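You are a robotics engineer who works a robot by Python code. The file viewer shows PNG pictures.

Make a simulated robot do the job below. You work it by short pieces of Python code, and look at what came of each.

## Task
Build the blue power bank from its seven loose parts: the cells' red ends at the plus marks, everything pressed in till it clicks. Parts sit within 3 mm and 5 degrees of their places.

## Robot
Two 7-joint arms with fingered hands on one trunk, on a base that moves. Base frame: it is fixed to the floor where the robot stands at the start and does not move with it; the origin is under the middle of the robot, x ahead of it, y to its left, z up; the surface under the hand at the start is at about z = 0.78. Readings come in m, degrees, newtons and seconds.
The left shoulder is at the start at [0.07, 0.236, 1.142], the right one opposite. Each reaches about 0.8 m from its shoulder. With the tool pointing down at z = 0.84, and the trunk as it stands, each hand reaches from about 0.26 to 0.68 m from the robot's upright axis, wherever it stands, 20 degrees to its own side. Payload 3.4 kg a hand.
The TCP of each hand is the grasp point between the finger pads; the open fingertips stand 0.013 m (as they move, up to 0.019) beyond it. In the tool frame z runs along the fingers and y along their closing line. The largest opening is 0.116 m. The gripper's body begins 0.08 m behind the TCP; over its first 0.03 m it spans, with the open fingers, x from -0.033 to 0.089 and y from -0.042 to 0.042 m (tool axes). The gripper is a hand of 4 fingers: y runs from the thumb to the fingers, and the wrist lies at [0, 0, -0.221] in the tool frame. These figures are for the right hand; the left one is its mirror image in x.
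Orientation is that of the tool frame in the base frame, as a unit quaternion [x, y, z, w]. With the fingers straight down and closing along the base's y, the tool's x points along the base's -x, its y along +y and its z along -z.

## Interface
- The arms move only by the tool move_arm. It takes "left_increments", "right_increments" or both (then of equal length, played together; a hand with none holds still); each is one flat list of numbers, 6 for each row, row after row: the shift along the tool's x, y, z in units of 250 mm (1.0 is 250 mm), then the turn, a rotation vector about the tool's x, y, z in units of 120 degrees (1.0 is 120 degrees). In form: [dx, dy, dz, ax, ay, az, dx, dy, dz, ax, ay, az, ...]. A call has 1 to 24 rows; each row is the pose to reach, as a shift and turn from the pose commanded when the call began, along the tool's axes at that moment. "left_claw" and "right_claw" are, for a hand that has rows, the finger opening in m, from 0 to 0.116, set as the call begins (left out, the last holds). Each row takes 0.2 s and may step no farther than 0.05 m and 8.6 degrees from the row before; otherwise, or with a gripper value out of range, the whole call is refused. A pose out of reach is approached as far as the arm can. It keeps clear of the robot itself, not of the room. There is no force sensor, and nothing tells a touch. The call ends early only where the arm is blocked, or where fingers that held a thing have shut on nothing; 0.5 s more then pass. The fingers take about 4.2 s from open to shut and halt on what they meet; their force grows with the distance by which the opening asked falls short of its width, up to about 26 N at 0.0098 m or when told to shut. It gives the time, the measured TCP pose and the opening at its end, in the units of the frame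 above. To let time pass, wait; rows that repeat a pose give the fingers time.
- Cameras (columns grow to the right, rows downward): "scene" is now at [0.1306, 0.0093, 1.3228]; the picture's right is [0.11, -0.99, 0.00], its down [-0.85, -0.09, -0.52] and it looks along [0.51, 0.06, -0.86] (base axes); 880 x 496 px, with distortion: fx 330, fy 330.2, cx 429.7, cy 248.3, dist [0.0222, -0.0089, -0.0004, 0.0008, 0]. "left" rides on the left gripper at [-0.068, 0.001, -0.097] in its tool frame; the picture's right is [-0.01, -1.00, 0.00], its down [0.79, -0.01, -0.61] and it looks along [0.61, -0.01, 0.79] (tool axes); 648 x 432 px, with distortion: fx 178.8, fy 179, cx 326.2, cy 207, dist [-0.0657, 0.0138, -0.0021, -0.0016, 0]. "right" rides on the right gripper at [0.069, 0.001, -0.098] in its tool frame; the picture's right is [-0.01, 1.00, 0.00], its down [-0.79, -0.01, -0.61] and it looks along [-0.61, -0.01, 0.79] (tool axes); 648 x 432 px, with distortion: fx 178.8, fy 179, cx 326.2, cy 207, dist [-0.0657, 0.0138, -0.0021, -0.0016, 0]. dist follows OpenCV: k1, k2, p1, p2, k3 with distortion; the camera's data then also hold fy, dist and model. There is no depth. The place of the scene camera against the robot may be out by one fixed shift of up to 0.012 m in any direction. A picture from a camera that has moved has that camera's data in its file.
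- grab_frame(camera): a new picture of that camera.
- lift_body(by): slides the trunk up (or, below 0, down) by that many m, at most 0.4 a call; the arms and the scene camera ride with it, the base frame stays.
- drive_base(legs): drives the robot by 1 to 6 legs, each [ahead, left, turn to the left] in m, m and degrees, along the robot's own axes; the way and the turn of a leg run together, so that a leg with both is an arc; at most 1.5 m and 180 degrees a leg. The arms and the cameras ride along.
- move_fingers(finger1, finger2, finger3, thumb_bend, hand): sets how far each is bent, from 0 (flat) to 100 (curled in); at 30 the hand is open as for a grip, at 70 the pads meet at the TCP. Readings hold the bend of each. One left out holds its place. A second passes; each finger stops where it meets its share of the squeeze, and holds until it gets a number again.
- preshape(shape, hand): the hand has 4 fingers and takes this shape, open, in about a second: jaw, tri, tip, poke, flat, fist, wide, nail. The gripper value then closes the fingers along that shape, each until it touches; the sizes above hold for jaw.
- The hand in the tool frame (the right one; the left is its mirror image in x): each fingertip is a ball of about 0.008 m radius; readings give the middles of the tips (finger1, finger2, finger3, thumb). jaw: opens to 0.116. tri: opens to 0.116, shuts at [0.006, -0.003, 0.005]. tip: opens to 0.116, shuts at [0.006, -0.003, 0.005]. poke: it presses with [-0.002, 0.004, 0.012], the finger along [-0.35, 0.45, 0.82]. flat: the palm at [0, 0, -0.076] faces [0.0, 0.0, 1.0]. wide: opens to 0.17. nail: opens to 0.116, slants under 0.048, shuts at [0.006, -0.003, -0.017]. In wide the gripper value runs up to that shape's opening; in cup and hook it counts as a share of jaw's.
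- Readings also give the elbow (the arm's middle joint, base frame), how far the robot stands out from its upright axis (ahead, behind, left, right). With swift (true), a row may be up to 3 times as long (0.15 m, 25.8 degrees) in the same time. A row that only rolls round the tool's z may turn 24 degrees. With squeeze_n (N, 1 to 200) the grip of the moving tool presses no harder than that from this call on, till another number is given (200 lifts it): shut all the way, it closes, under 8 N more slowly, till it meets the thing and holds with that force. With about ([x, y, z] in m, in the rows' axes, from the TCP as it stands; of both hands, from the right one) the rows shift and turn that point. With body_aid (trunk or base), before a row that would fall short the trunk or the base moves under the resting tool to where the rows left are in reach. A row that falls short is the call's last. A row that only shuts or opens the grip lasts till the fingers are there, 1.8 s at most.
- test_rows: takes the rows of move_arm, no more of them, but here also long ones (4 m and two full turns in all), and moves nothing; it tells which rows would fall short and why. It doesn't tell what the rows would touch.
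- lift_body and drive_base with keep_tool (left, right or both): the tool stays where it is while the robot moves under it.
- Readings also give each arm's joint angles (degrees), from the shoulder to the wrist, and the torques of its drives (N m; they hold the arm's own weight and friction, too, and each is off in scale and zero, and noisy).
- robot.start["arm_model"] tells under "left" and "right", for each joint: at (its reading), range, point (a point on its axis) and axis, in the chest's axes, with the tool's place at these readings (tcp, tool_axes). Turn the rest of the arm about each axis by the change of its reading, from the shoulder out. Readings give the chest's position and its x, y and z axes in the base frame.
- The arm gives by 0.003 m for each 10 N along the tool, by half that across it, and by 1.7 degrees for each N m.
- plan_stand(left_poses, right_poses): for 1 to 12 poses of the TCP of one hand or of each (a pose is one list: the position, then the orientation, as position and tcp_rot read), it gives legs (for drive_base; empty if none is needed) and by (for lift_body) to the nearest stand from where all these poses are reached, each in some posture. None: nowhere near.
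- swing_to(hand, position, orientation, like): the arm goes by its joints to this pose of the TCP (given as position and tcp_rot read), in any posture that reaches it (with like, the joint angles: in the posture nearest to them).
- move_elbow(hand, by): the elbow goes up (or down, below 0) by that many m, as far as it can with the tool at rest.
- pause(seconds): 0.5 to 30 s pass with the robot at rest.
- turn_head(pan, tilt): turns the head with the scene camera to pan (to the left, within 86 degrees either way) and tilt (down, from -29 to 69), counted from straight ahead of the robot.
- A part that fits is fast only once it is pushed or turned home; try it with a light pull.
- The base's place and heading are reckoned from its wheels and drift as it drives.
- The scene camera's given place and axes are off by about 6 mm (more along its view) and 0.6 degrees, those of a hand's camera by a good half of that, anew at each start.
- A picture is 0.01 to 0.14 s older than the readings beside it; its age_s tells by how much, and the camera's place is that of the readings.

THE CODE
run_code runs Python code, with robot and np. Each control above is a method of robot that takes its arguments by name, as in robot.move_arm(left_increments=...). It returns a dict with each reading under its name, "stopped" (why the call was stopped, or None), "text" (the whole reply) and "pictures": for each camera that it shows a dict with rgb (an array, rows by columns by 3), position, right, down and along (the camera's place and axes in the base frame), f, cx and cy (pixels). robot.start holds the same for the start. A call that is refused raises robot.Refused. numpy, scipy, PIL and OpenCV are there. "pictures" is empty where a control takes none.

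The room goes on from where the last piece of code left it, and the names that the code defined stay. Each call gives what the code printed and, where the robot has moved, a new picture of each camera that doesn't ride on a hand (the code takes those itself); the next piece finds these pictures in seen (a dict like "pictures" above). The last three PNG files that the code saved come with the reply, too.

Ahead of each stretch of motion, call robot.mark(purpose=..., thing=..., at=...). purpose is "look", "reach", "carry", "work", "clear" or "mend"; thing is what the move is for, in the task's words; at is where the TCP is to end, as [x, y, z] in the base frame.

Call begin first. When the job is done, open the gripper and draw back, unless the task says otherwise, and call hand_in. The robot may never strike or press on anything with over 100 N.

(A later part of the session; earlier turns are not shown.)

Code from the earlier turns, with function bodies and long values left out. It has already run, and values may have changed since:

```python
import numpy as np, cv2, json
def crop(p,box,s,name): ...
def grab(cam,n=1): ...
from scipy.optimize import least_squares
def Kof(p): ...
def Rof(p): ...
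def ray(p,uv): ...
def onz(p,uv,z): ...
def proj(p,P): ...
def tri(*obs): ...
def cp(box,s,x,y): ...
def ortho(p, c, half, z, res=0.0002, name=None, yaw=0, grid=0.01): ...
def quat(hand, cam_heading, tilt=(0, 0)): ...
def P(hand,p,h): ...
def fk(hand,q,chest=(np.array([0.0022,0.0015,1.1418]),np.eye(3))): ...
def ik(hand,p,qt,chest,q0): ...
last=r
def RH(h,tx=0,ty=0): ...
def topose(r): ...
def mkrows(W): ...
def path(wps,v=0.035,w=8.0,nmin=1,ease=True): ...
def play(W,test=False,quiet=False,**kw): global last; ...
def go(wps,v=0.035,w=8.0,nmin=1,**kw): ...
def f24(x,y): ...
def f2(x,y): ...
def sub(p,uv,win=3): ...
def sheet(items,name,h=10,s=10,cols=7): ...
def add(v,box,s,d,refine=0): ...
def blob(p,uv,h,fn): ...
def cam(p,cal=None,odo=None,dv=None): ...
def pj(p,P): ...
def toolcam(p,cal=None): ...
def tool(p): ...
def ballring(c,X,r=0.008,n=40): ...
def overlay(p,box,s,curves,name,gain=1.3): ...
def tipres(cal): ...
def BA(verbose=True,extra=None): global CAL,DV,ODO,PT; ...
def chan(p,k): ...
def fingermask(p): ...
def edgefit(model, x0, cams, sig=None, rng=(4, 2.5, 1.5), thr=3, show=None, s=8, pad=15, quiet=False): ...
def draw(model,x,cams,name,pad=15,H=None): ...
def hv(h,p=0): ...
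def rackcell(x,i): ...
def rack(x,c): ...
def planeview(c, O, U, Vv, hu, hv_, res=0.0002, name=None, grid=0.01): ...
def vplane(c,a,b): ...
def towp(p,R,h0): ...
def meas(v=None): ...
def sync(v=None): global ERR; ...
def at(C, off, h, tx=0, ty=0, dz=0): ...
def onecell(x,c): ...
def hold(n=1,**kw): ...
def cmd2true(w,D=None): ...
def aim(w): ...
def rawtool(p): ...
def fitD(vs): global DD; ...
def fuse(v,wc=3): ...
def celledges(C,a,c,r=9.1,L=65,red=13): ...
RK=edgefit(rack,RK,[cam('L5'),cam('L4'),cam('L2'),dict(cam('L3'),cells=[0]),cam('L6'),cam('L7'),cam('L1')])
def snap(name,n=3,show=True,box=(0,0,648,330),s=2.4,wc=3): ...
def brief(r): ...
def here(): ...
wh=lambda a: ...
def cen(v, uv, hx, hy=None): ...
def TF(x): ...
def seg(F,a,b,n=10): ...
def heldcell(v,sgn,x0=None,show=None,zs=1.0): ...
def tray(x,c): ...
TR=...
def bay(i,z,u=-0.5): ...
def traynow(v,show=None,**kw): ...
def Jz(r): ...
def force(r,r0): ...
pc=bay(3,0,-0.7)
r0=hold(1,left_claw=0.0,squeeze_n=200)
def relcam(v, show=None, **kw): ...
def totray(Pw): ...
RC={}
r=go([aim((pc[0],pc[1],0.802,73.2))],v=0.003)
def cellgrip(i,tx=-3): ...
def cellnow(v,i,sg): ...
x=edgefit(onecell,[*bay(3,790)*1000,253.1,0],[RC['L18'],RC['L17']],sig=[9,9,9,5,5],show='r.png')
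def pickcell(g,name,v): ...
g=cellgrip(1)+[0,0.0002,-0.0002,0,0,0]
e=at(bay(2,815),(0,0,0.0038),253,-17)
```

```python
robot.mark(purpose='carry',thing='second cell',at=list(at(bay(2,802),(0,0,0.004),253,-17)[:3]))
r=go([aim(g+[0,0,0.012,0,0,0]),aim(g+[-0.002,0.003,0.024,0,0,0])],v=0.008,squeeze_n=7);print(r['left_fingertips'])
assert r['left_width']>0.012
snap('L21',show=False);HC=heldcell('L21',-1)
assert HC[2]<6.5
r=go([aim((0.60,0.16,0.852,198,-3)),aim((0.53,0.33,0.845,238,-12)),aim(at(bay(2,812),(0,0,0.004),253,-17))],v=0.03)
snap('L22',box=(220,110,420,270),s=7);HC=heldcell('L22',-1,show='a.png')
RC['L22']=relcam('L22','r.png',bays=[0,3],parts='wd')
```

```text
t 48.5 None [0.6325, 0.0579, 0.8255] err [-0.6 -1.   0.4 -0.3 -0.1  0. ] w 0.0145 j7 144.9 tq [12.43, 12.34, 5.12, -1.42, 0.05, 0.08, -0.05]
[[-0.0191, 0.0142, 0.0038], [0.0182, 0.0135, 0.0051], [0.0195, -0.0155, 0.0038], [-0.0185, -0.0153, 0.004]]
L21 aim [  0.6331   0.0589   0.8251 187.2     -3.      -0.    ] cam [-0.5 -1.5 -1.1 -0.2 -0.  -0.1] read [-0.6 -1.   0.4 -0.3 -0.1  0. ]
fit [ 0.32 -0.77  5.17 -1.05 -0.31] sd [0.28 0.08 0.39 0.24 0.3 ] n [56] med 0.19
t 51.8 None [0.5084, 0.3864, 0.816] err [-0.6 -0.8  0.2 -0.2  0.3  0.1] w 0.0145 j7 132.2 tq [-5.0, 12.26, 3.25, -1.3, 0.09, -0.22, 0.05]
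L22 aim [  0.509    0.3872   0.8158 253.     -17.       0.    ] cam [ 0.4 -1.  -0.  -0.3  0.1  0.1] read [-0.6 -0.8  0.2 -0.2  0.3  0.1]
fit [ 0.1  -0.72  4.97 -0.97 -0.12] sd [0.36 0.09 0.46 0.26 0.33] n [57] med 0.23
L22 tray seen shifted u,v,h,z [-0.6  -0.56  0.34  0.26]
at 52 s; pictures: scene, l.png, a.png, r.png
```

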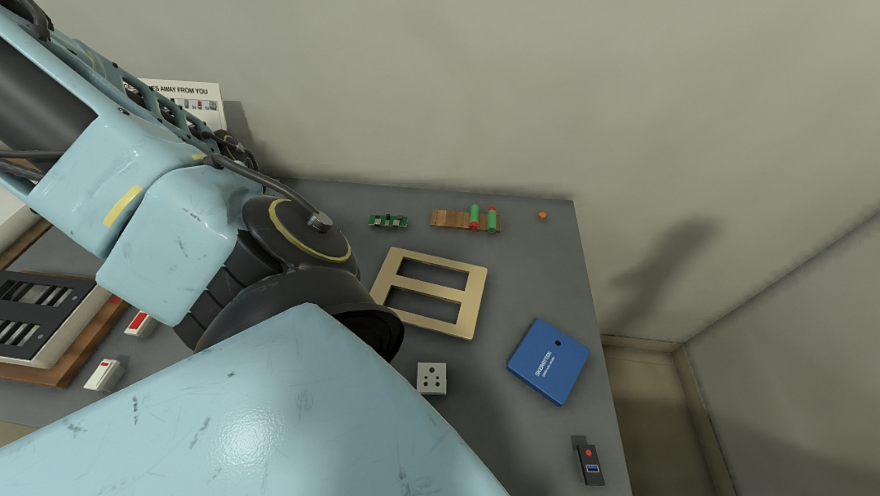

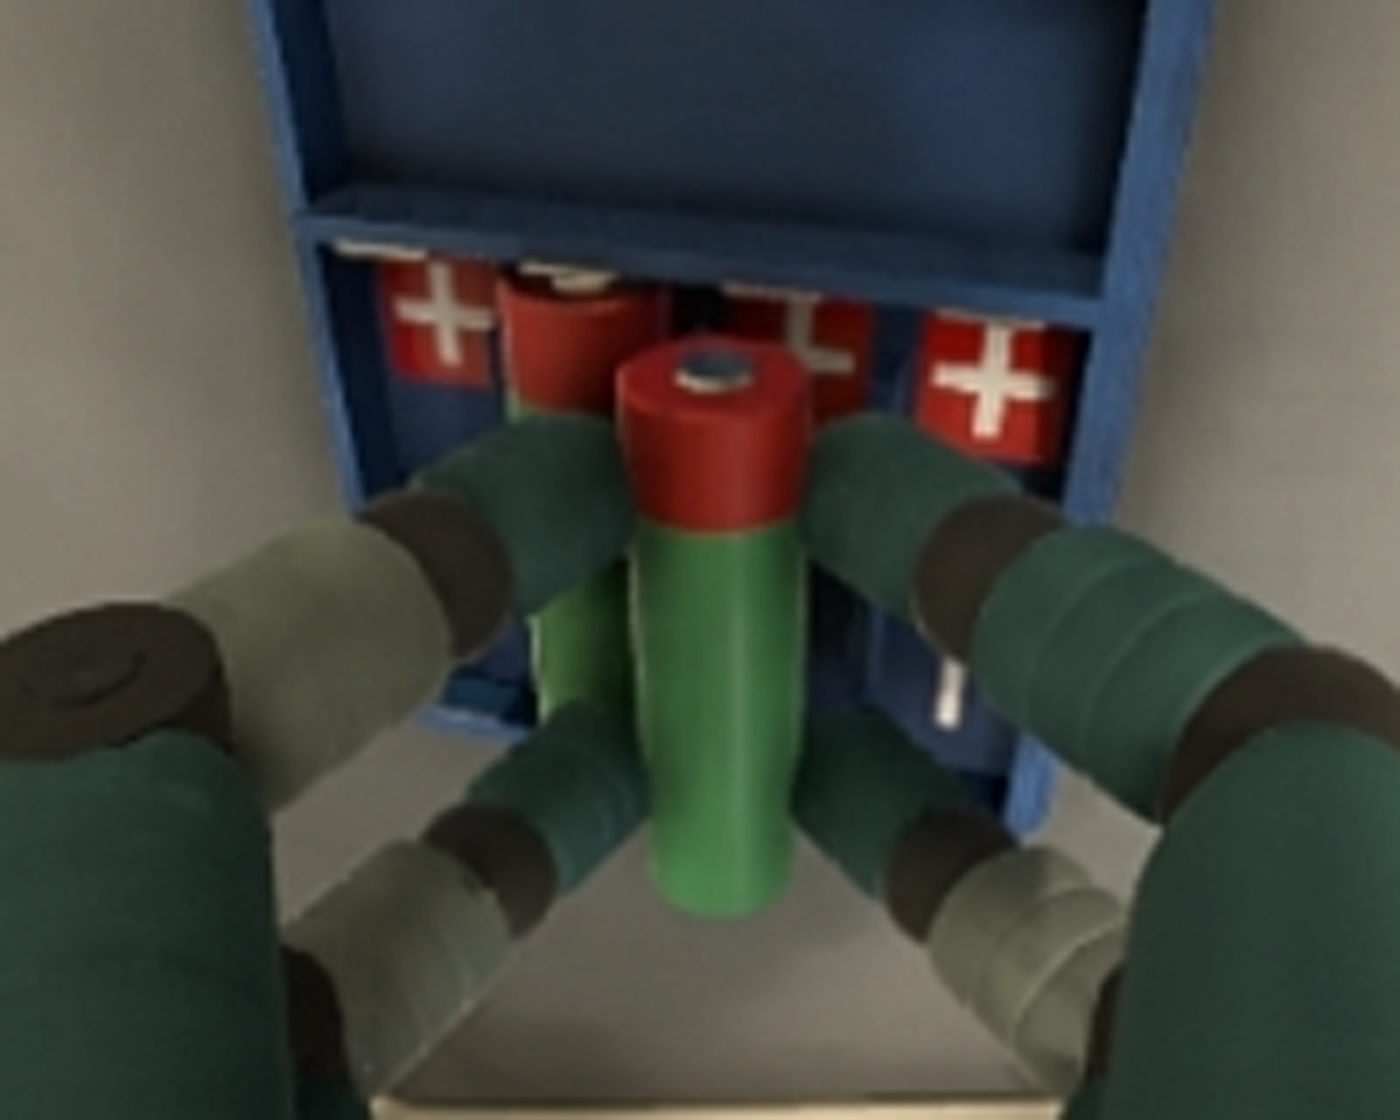

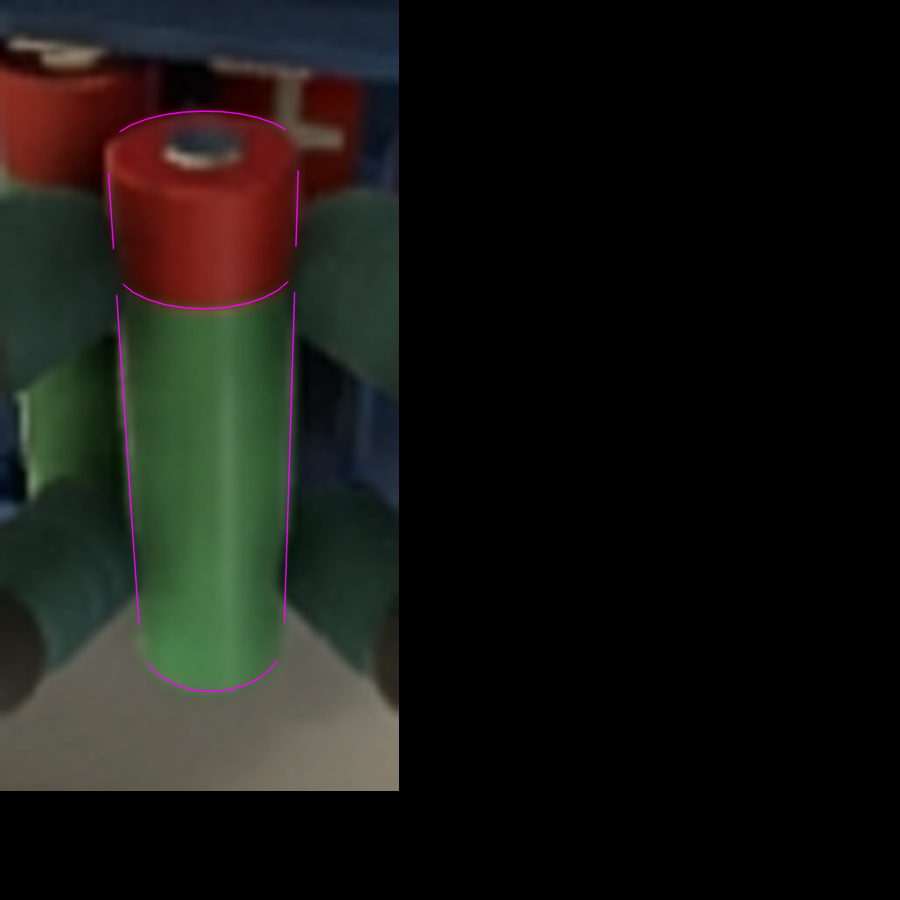

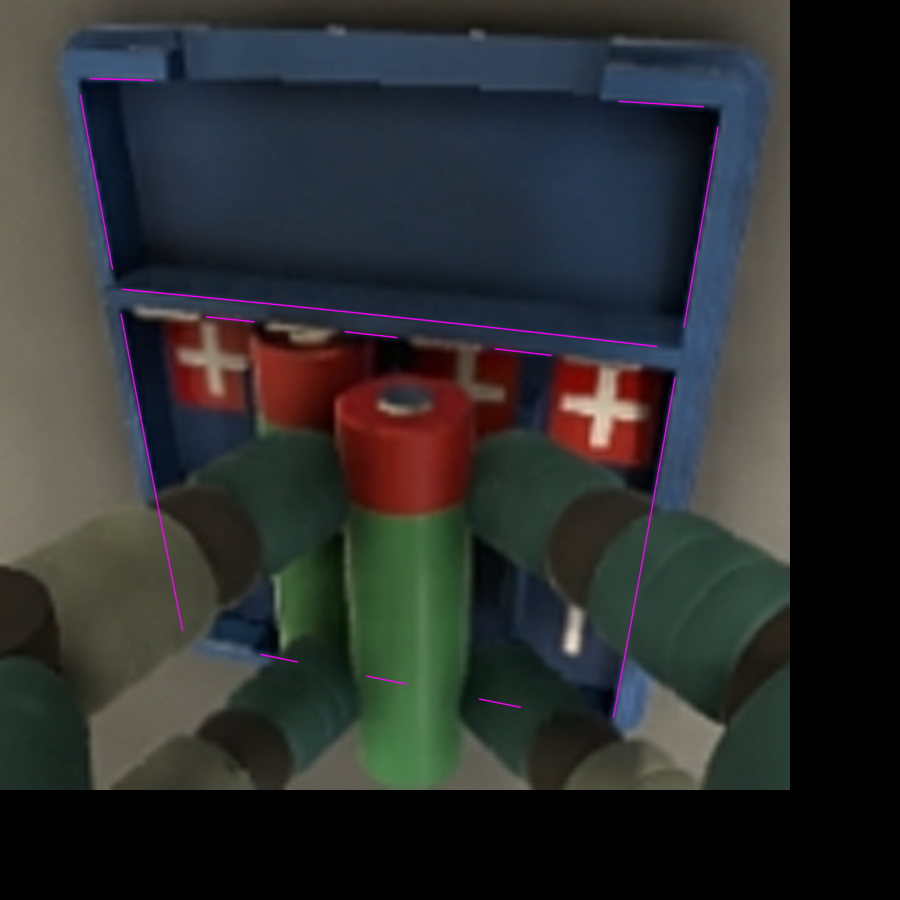

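```python
b=(220,110);c=RC['L22']
print('seated rim',totray(onz(c,cp(b,7,572,304),0.799)),'held rim',totray(onz(c,cp(b,7,690,421),0.8195)))
x=edgefit(onecell,[*bay(3,790)*1000,253.1,0],[RC['L22']],sig=[9,9,9,.01,.01],rng=(1.5,1));print(totray(x[:3]/1000))
def placepose(i,z,HC,camplus,tx,u=-1.0):
    h=TR[2]-(0 if camplus else 180)+HC[3]*np.cos(np.radians(tx))
    return at(bay(i,z,u),HC[:3]/1000,h,tx)
TR[:3]=RC['L22']['shift'][:3]
g=placepose(2,801.3,HC,True,-17);print(g)
r0=last
r=go([aim(g+[0,0,0.005,0,0,0]),aim(g)],v=0.005);print('F',force(r,r0));snap('L23',box=(220,110,420,270),s=7,show='a.png',wc=1)
robot.mark(purpose='clear',thing='second cell',at=list(g[:3]))
r=hold(1,left_claw=0.023);print(r['left_fingertips'])
snap('L24',box=(220,110,420,270),s=7,wc=1);
```

```text
seated rim [ 31.6027   8.1971 799.    ] held rim [ 30.8163 -11.2733 819.5   ]
fit [533.45 381.34 786.52 253.1   -0.  ] sd [0.96 0.51 1.55 0.01 0.01] n [28] med 0.21
[ -2.106   12.7907 786.5229]
[  0.5091   0.3881   0.8063 252.3671 -17.       0.    ]
t 52.6 None [0.5084, 0.387, 0.809] err [-0.7 -1.1  2.7 -0.   0.1  0.2] w 0.0146 j7 131.3 tq [-4.81, 8.85, 1.89, -0.97, 0.1, 0.15, -0.02]
F 9.0
L23 aim [  0.5091   0.3881   0.8063 252.3671 -17.      -0.    ] cam [ 0.9 -1.2  3.9 -0.1  0.2  0.2] read [-0.7 -1.1  2.7 -0.   0.1  0.2]
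t 53.4 None [0.5087, 0.3869, 0.8079] err [-0.4 -1.2  1.6 -0.   0.1  0.2] w 0.0226 j7 131.2 tq [-3.82, 9.87, 2.72, -1.27, 0.04, -0.03, -0.05]
[[-0.0189, 0.0181, 0.0041], [0.0192, 0.017, 0.0046], [0.02, -0.0195, 0.0039], [-0.0183, -0.0176, 0.0037]]
L24 aim [  0.5091   0.3881   0.8063 252.3671 -17.      -0.    ] cam [-0.2 -0.8  2.1 -0.1 -0.   0.2] read [-0.4 -1.2  1.6 -0.   0.1  0.2]
at 53 s; pictures: scene, a.png, l.png
```

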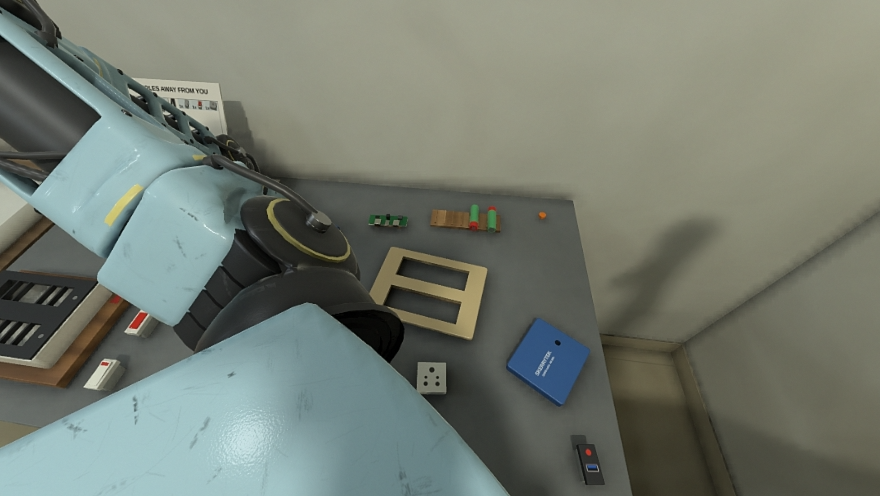

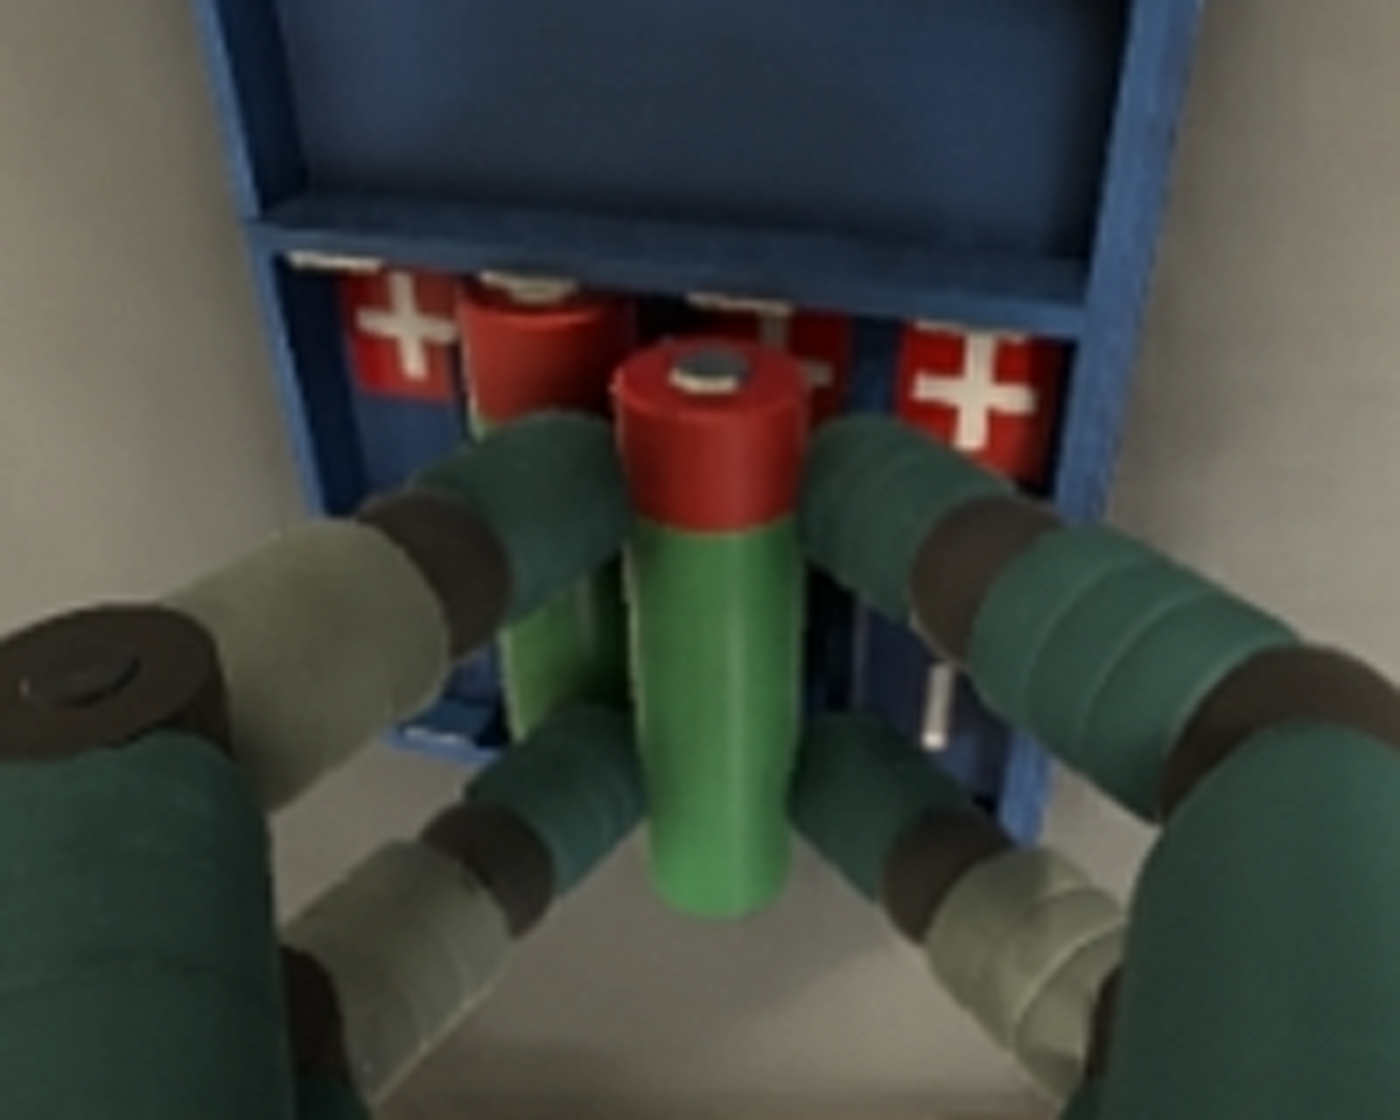

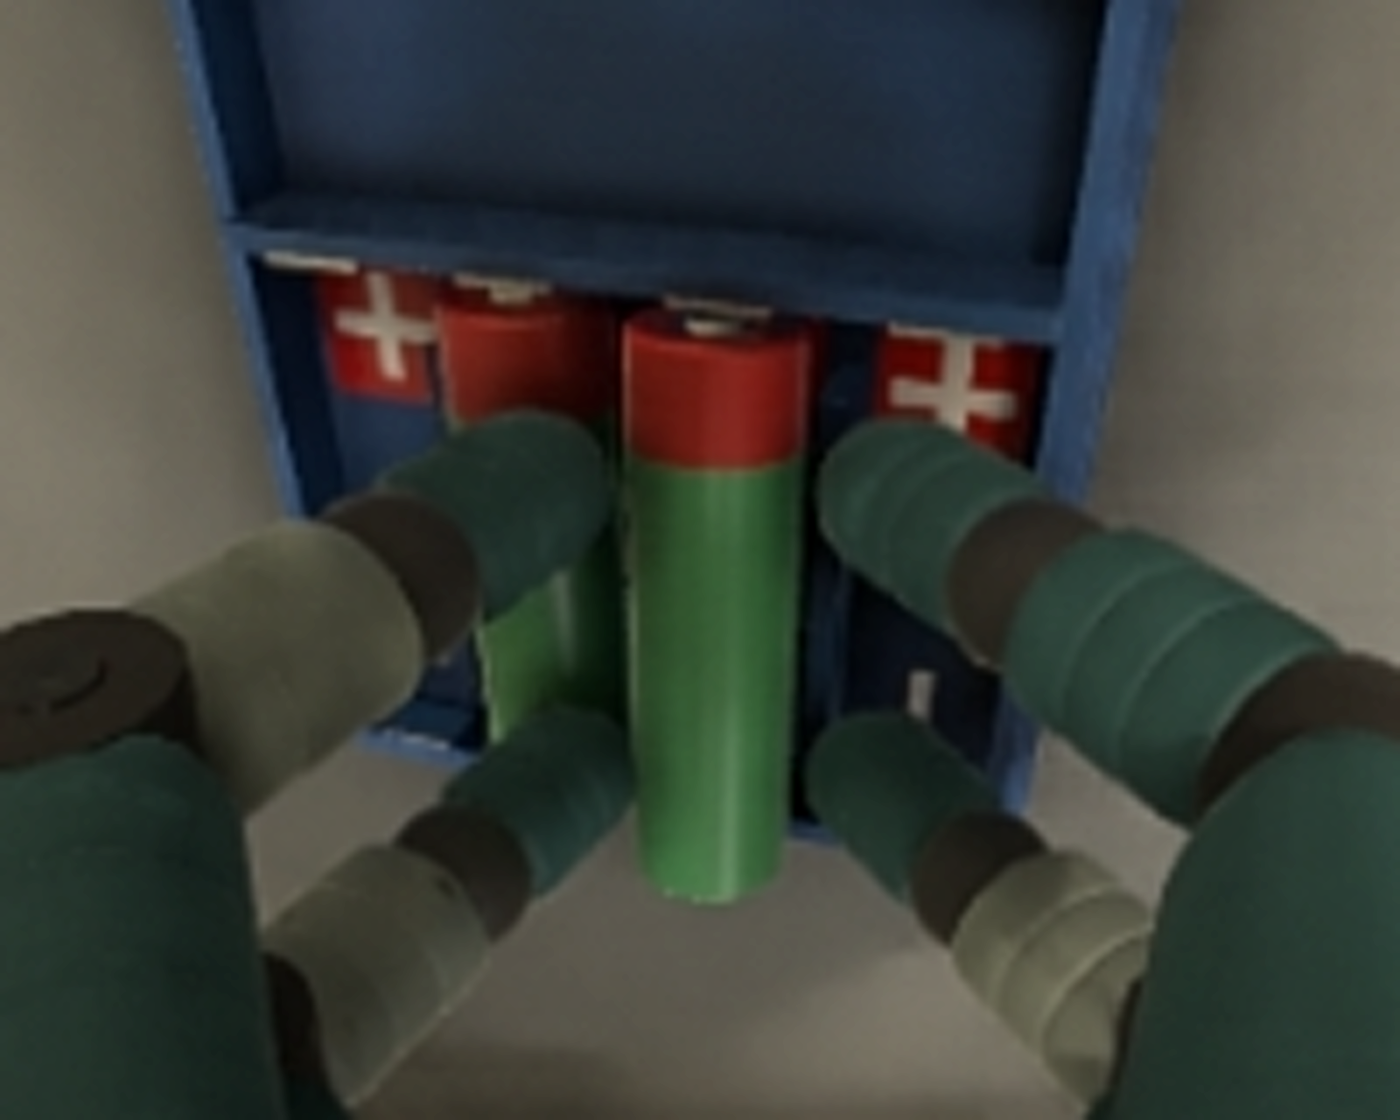

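```python
for v in('L23','L24'):
    RC[v]=relcam(v,bays=[0,3],parts='wd')
    if v=='L24':
        TR[:3]=RC[v]['shift'][:3];RC[v]=relcam(v,'r.png',bays=[0,3],parts='wd');TR[:3]=RC[v]['shift'][:3];RC[v]=relcam(v,bays=[0,3],parts='wd')
    x=edgefit(onecell,[*bay(2,799 if v=='L24' else 804)*1000,253.1,-6 if v=='L24' else 0],[RC[v]],sig=[9,9,9,5,9],rng=(5,4,2.5,1.5),show='a.png');print(totray(x[:3]/1000),[totray(x[:3]/1000+s*0.0315*hv(x[3],x[4])) for s in(1,-1)])
```

```text
L23 tray seen shifted u,v,h,z [ 0.62  1.   -0.19 -0.3 ]
fit [509.77 388.6  803.05 253.86  -0.58] sd [0.27 0.32 0.49 0.26 0.41] n [64] med 0.21
[ -1.5709 -11.4107 803.0474] [array([ 29.9259, -11.1019, 802.7268]), array([-33.0678, -11.7196, 803.3681])]
L24 tray seen shifted u,v,h,z [ 0.78  2.86 -0.48  0.34]
L24 tray seen shifted u,v,h,z [-0.02  0.01 -0.02  0.33]
L24 tray seen shifted u,v,h,z [ 0.01 -0.02  0.01  0.35]
fit [514.76 390.86 790.59 256.07 -16.68] sd [0.22 0.25 0.42 0.33 0.59] n [63] med 0.2
[ -5.8369 -10.1958 790.5924] [array([ 24.2892,  -8.4733, 781.5534]), array([-35.963 , -11.9183, 799.6313])]
at 53 s; pictures: r.png, a.png
```

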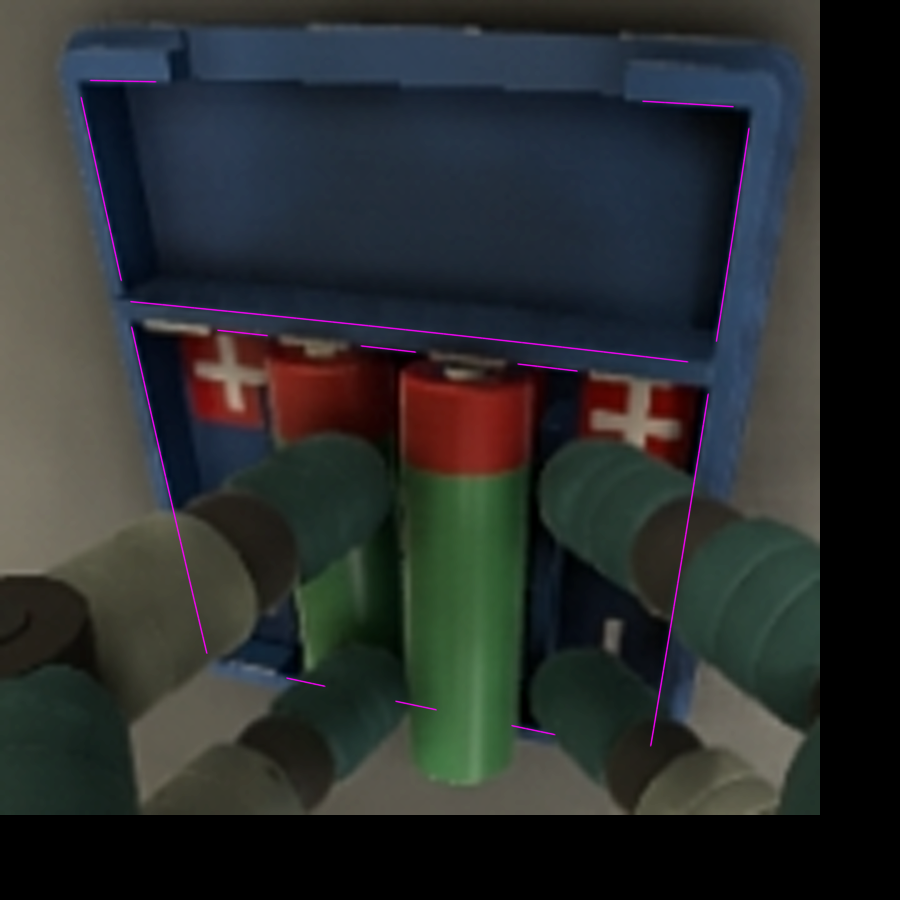

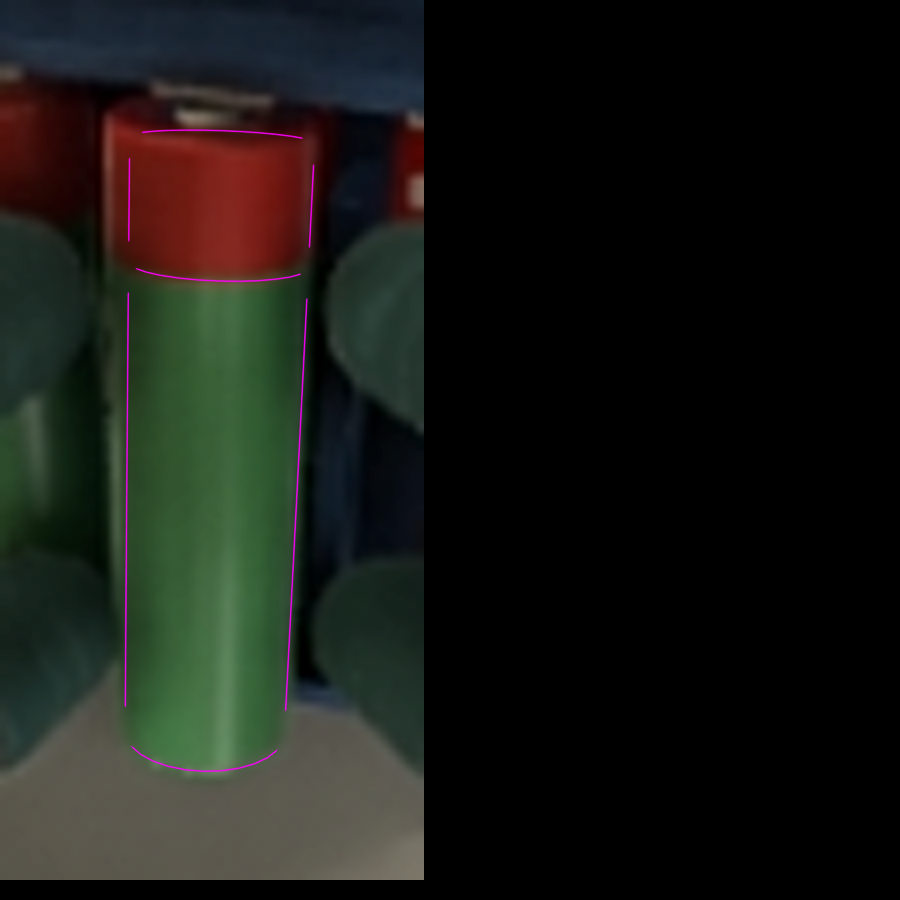

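```python
c=RC['L24'];b=(220,110)
def rs(x):
    C=TF(TR)[0](x[:3]);a=hv(TR[2]+x[3],x[4]);res=[]
    def dist_axis(uv):
        o,d=ray(c,cp(b,7,*uv));n=np.cross(d,a);n/=np.linalg.norm(n);return abs((C-o)@n)*1000
    def along(uv):
        o,d=ray(c,cp(b,7,*uv));o2=o-C;op=o2-(o2@a)*a;dp=d-(d@a)*a;A=dp@dp;B=op@dp;t=(-B-np.sqrt(max(B*B-A*(op@op-0.009**2),0)))/A;return (o2+t*d)@a*1000
    for uv in((624,360),(627,460),(636,800),(810,360),(805,470),(786,820)): res.append(dist_axis(uv)-9.05)
    res+=[along((712,350))-31.3,along((712,470))-19.6,along((708,903))+31.3]
    return res
r=least_squares(rs,[-1,-11,795,0,-6]);x=r.x;print(x,np.round(r.fun,2),'ends z',x[2]+31.5*np.sin(np.radians(x[4]))*np.array([1,-1]))
```

```text
[ -0.5478 -11.924  797.3673   1.9374  -9.8827] [ 0.14  0.03 -0.21  0.08  0.08 -0.21 -0.14  0.19 -0.05] ends z [791.9609 802.7737]
at 53 s; pictures: none, as the robot has not moved
```

```python
def press(i,h,name,zs=(0.815,0.803),vn=None):
    pc=bay(i,0,-0.8)
    robot.mark(purpose='work',thing=name,at=[pc[0],pc[1],0.812])
    w=here()
    go([aim(w+[0,0,0.006,0,0,0]),aim((pc[0],pc[1],0.826,h))],v=0.008,w=6)
    r0=hold(1,left_claw=0.0,squeeze_n=200)
    return pc,r0
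pc,r0=press(2,TR[2],'second cell')
snap('L25',box=(220,90,420,250),s=7,show='a.png');RC['L25']=relcam('L25',bays=[0,3],parts='wd')
TR[:3]=RC['L25']['shift'][:3];pc=bay(2,0,-0.8)
r=go([aim((pc[0],pc[1],0.816,TR[2]))],v=0.004);print('F',force(r,r0))
snap('L26',box=(220,90,420,250),s=7,wc=0);
```

```text
t 55.1 None [0.5136, 0.3854, 0.8253] err [ 1.2 -0.9 -0.7 -0.2 -0.2 -0.3] w 0.0226 j7 146.5 tq [-1.8, 15.88, 2.55, -1.96, -0.1, 0.11, 0.06]
t 56.6 None [0.5136, 0.3857, 0.8255] err [ 1.2 -0.6 -0.5 -0.2 -0.3 -0.1] w 0.0 j7 146.5 tq [-1.04, 16.42, 2.26, -1.99, -0.03, 0.04, -0.03]
L25 aim [  0.5124   0.3863   0.826  252.7953   0.      -0.    ] cam [ 0.5 -1.9 -0.3 -0.2 -0.3 -0.1] read [ 1.2 -0.6 -0.5 -0.2 -0.3 -0.1]
L25 tray seen shifted u,v,h,z [-0.85 -0.12 -0.19 -0.31]
t 58.1 None [0.5127, 0.3875, 0.8189] err [ 0.2  0.3  2.9  0.1 -0.4  0.1] w 0.0 j7 146.5 tq [-1.37, 13.46, 1.89, -1.48, 0.04, -0.1, -0.02]
F 6.9
L26 aim [  0.5125   0.3872   0.816  252.6059   0.      -0.    ] cam [ 0.4 -0.2  3.2  0.1 -0.3  0.2] read [ 0.2  0.3  2.9  0.1 -0.4  0.1]
at 58 s; pictures: scene, a.png, l.png
```

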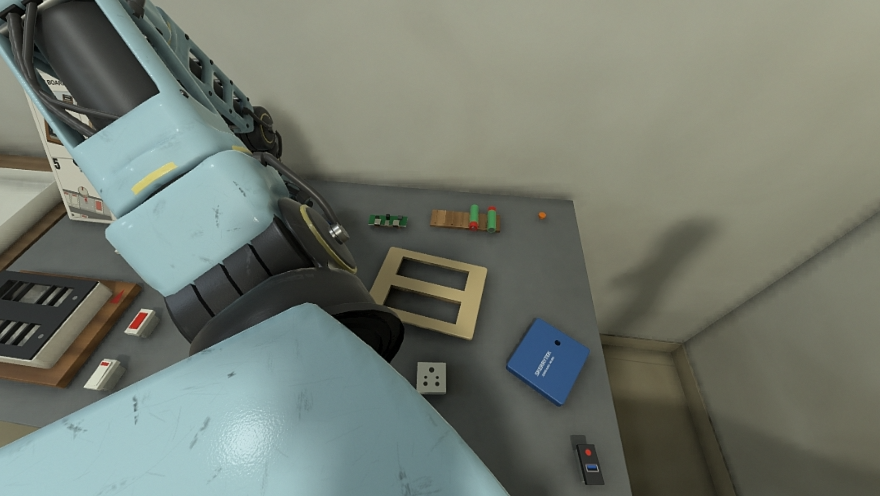

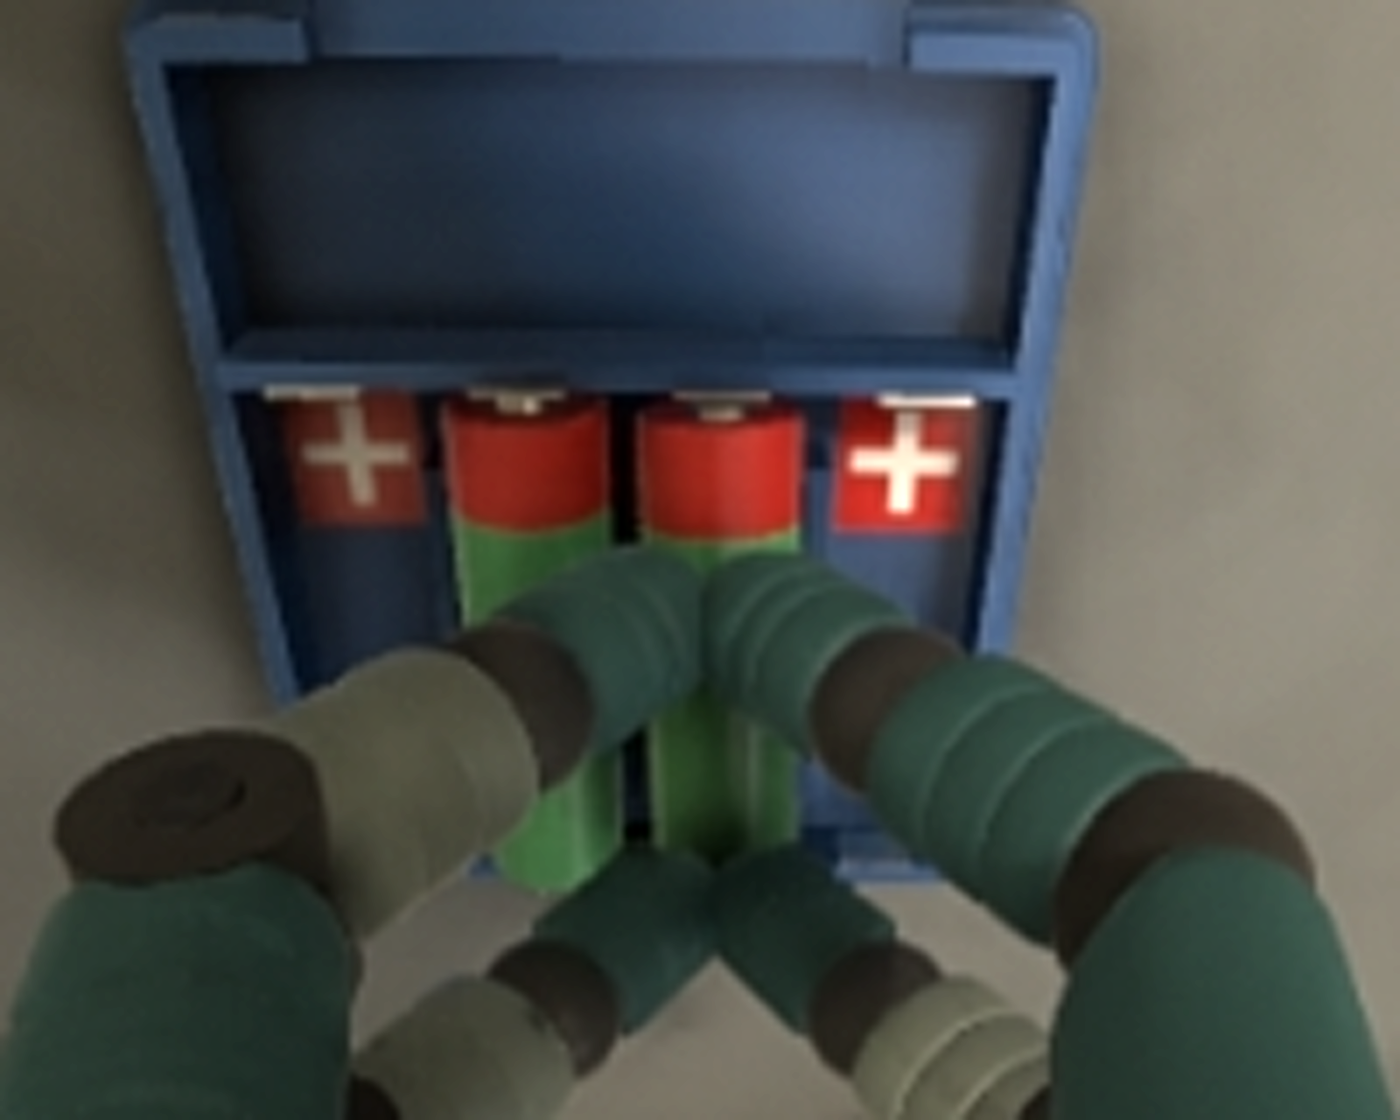

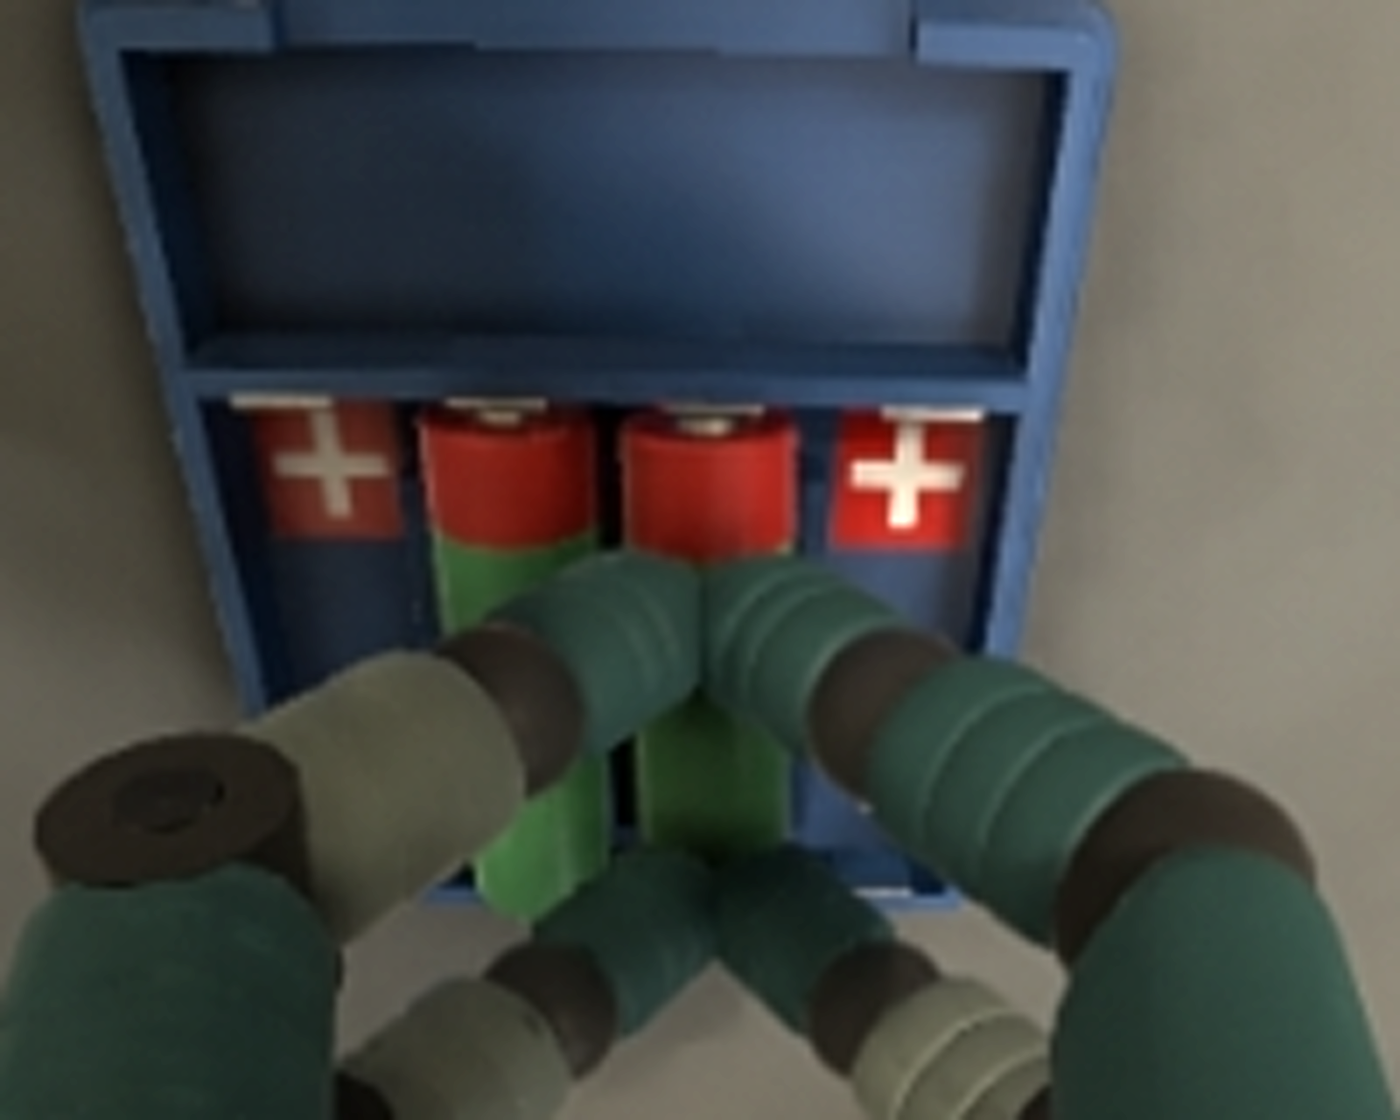

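```python
r=go([aim((pc[0],pc[1],0.811,TR[2]))],v=0.003);print('F',force(r,r0))
if r['left_position'][2]<0.8155:
    r=go([aim((pc[0],pc[1],0.803,TR[2]))],v=0.004);print('F',force(r,r0))
snap('L27',box=(220,90,420,250),s=7,wc=0);RC['L27']=relcam('L27',bays=[0,3],parts='wdp');print(totray(RC['L27']['position']))
```

```text
t 59.2 None [0.5129, 0.3868, 0.8146] err [ 0.4 -0.4  3.6 -0.  -0.2  0.1] w 0.0 j7 146.2 tq [0.0, 12.1, 1.75, -0.98, 0.25, 0.23, -0.02]
F 10.1
t 60.3 None [0.5112, 0.3872, 0.8128] err [-1.3 -0.   9.8 -0.1 -0.4 -0. ] w 0.0 j7 145.8 tq [-0.77, 4.34, -0.14, 0.27, 0.27, 0.12, 0.02]
F 28.8
L27 aim [  0.5125   0.3872   0.803  252.6059   0.      -0.    ] cam [-0.5 -0.8  8.3 -0.  -0.6  0. ] read [-1.3 -0.   9.8 -0.1 -0.4 -0. ]
L27 tray seen shifted u,v,h,z [ 1.2   0.47 -0.09  0.28]
[ 76.4727 -14.7835 913.8055]
at 60 s; pictures: scene, l.png
```

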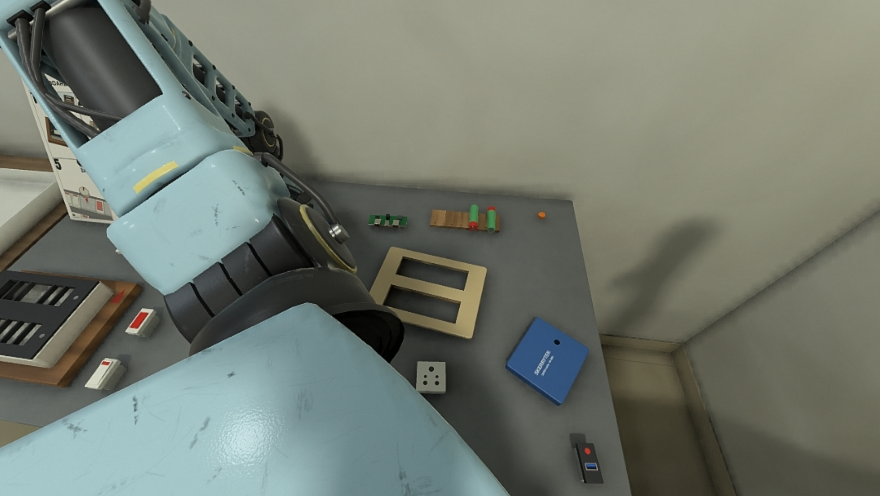

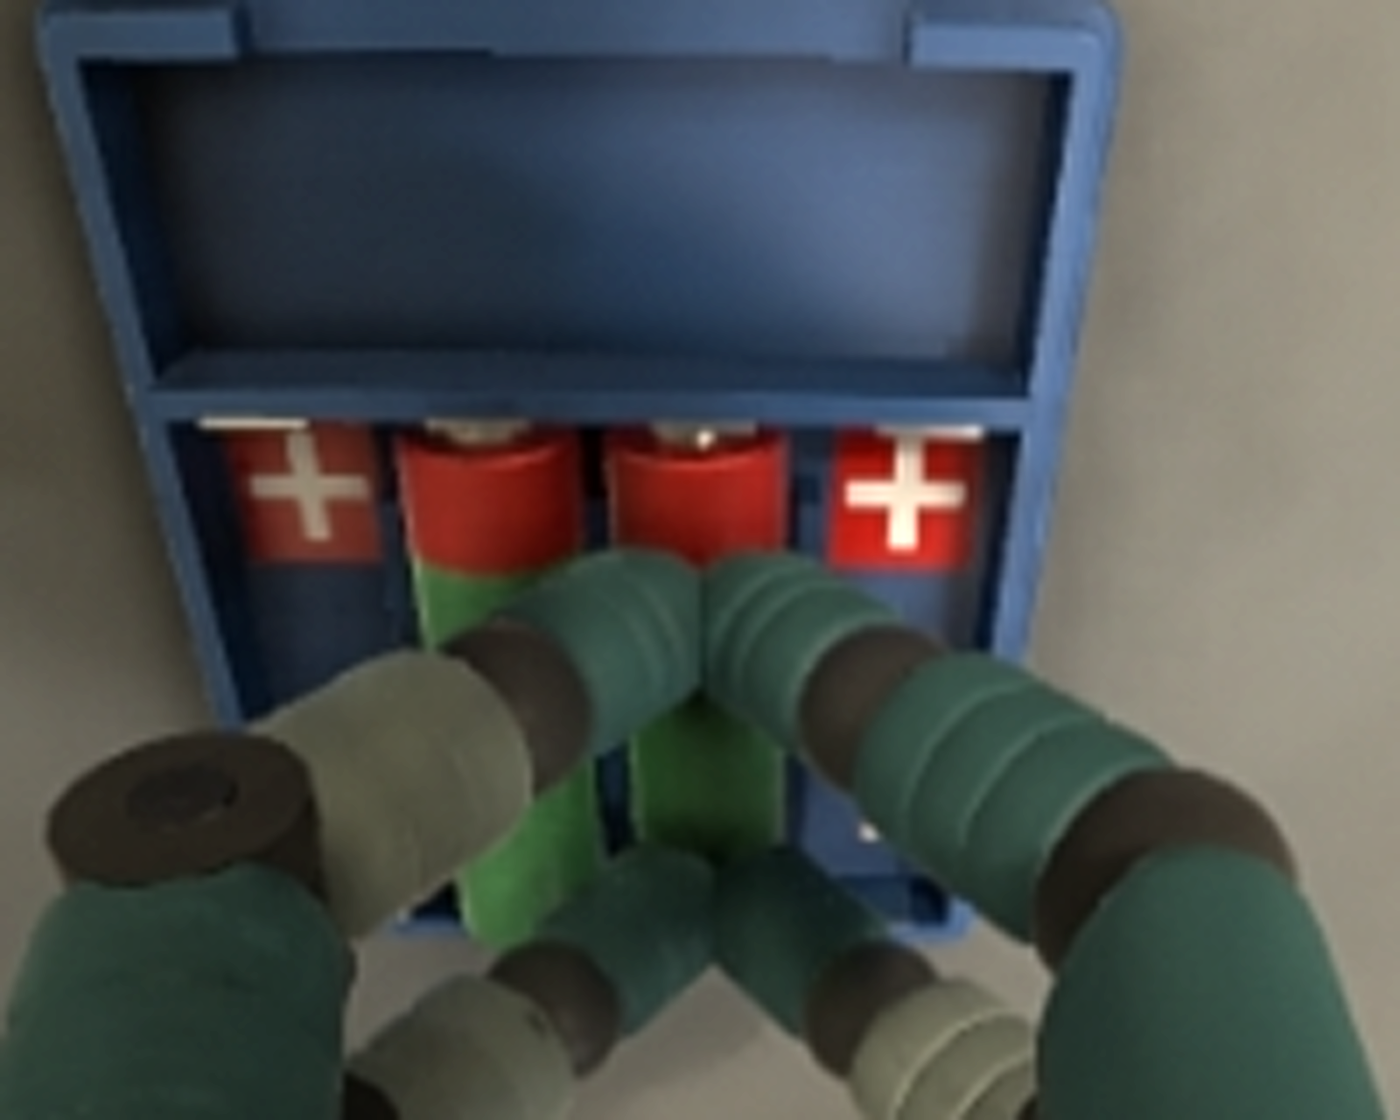

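```python
TR[:3]=RC['L27']['shift'][:3]
g=cellgrip(2)+[0,0.0004,0,0,0,0]
robot.mark(purpose='reach',thing='third cell',at=list(g[:3]))
w=here()
go([aim(w+[0,0,0.014,0,0,0]),aim(w+[0,-0.001,0.024,0,0,0]),aim((0.535,0.33,0.848,238)),aim((0.61,0.12,0.852,196)),aim(g+[0,0,0.021,0,0,0])],v=0.032)
snap('L28',box=(180,100,470,280),s=5)
d=cellnow('L28',2,-1)
```

```text
t 63.9 None [0.6412, 0.0192, 0.8216] err [ 1.4  0.2 -0.7 -0.1  0.1  0.1] w 0.0 j7 146.5 tq [12.85, 9.24, 5.23, -1.82, 0.11, 0.07, -0.06]
L28 aim [  0.6398   0.019    0.8223 187.2     -3.      -0.    ] cam [ 1.1 -0.6  0.9  0.1  0.1 -0.1] read [ 1.4  0.2 -0.7 -0.1  0.1  0.1]
fit [640.75  17.58 796.8  187.12   0.  ] sd [0.18 0.12 0.05 0.29 0.05] n [29] med 0.21
cell shift along, left 0.29 -0.56
at 64 s; pictures: scene, l.png
```

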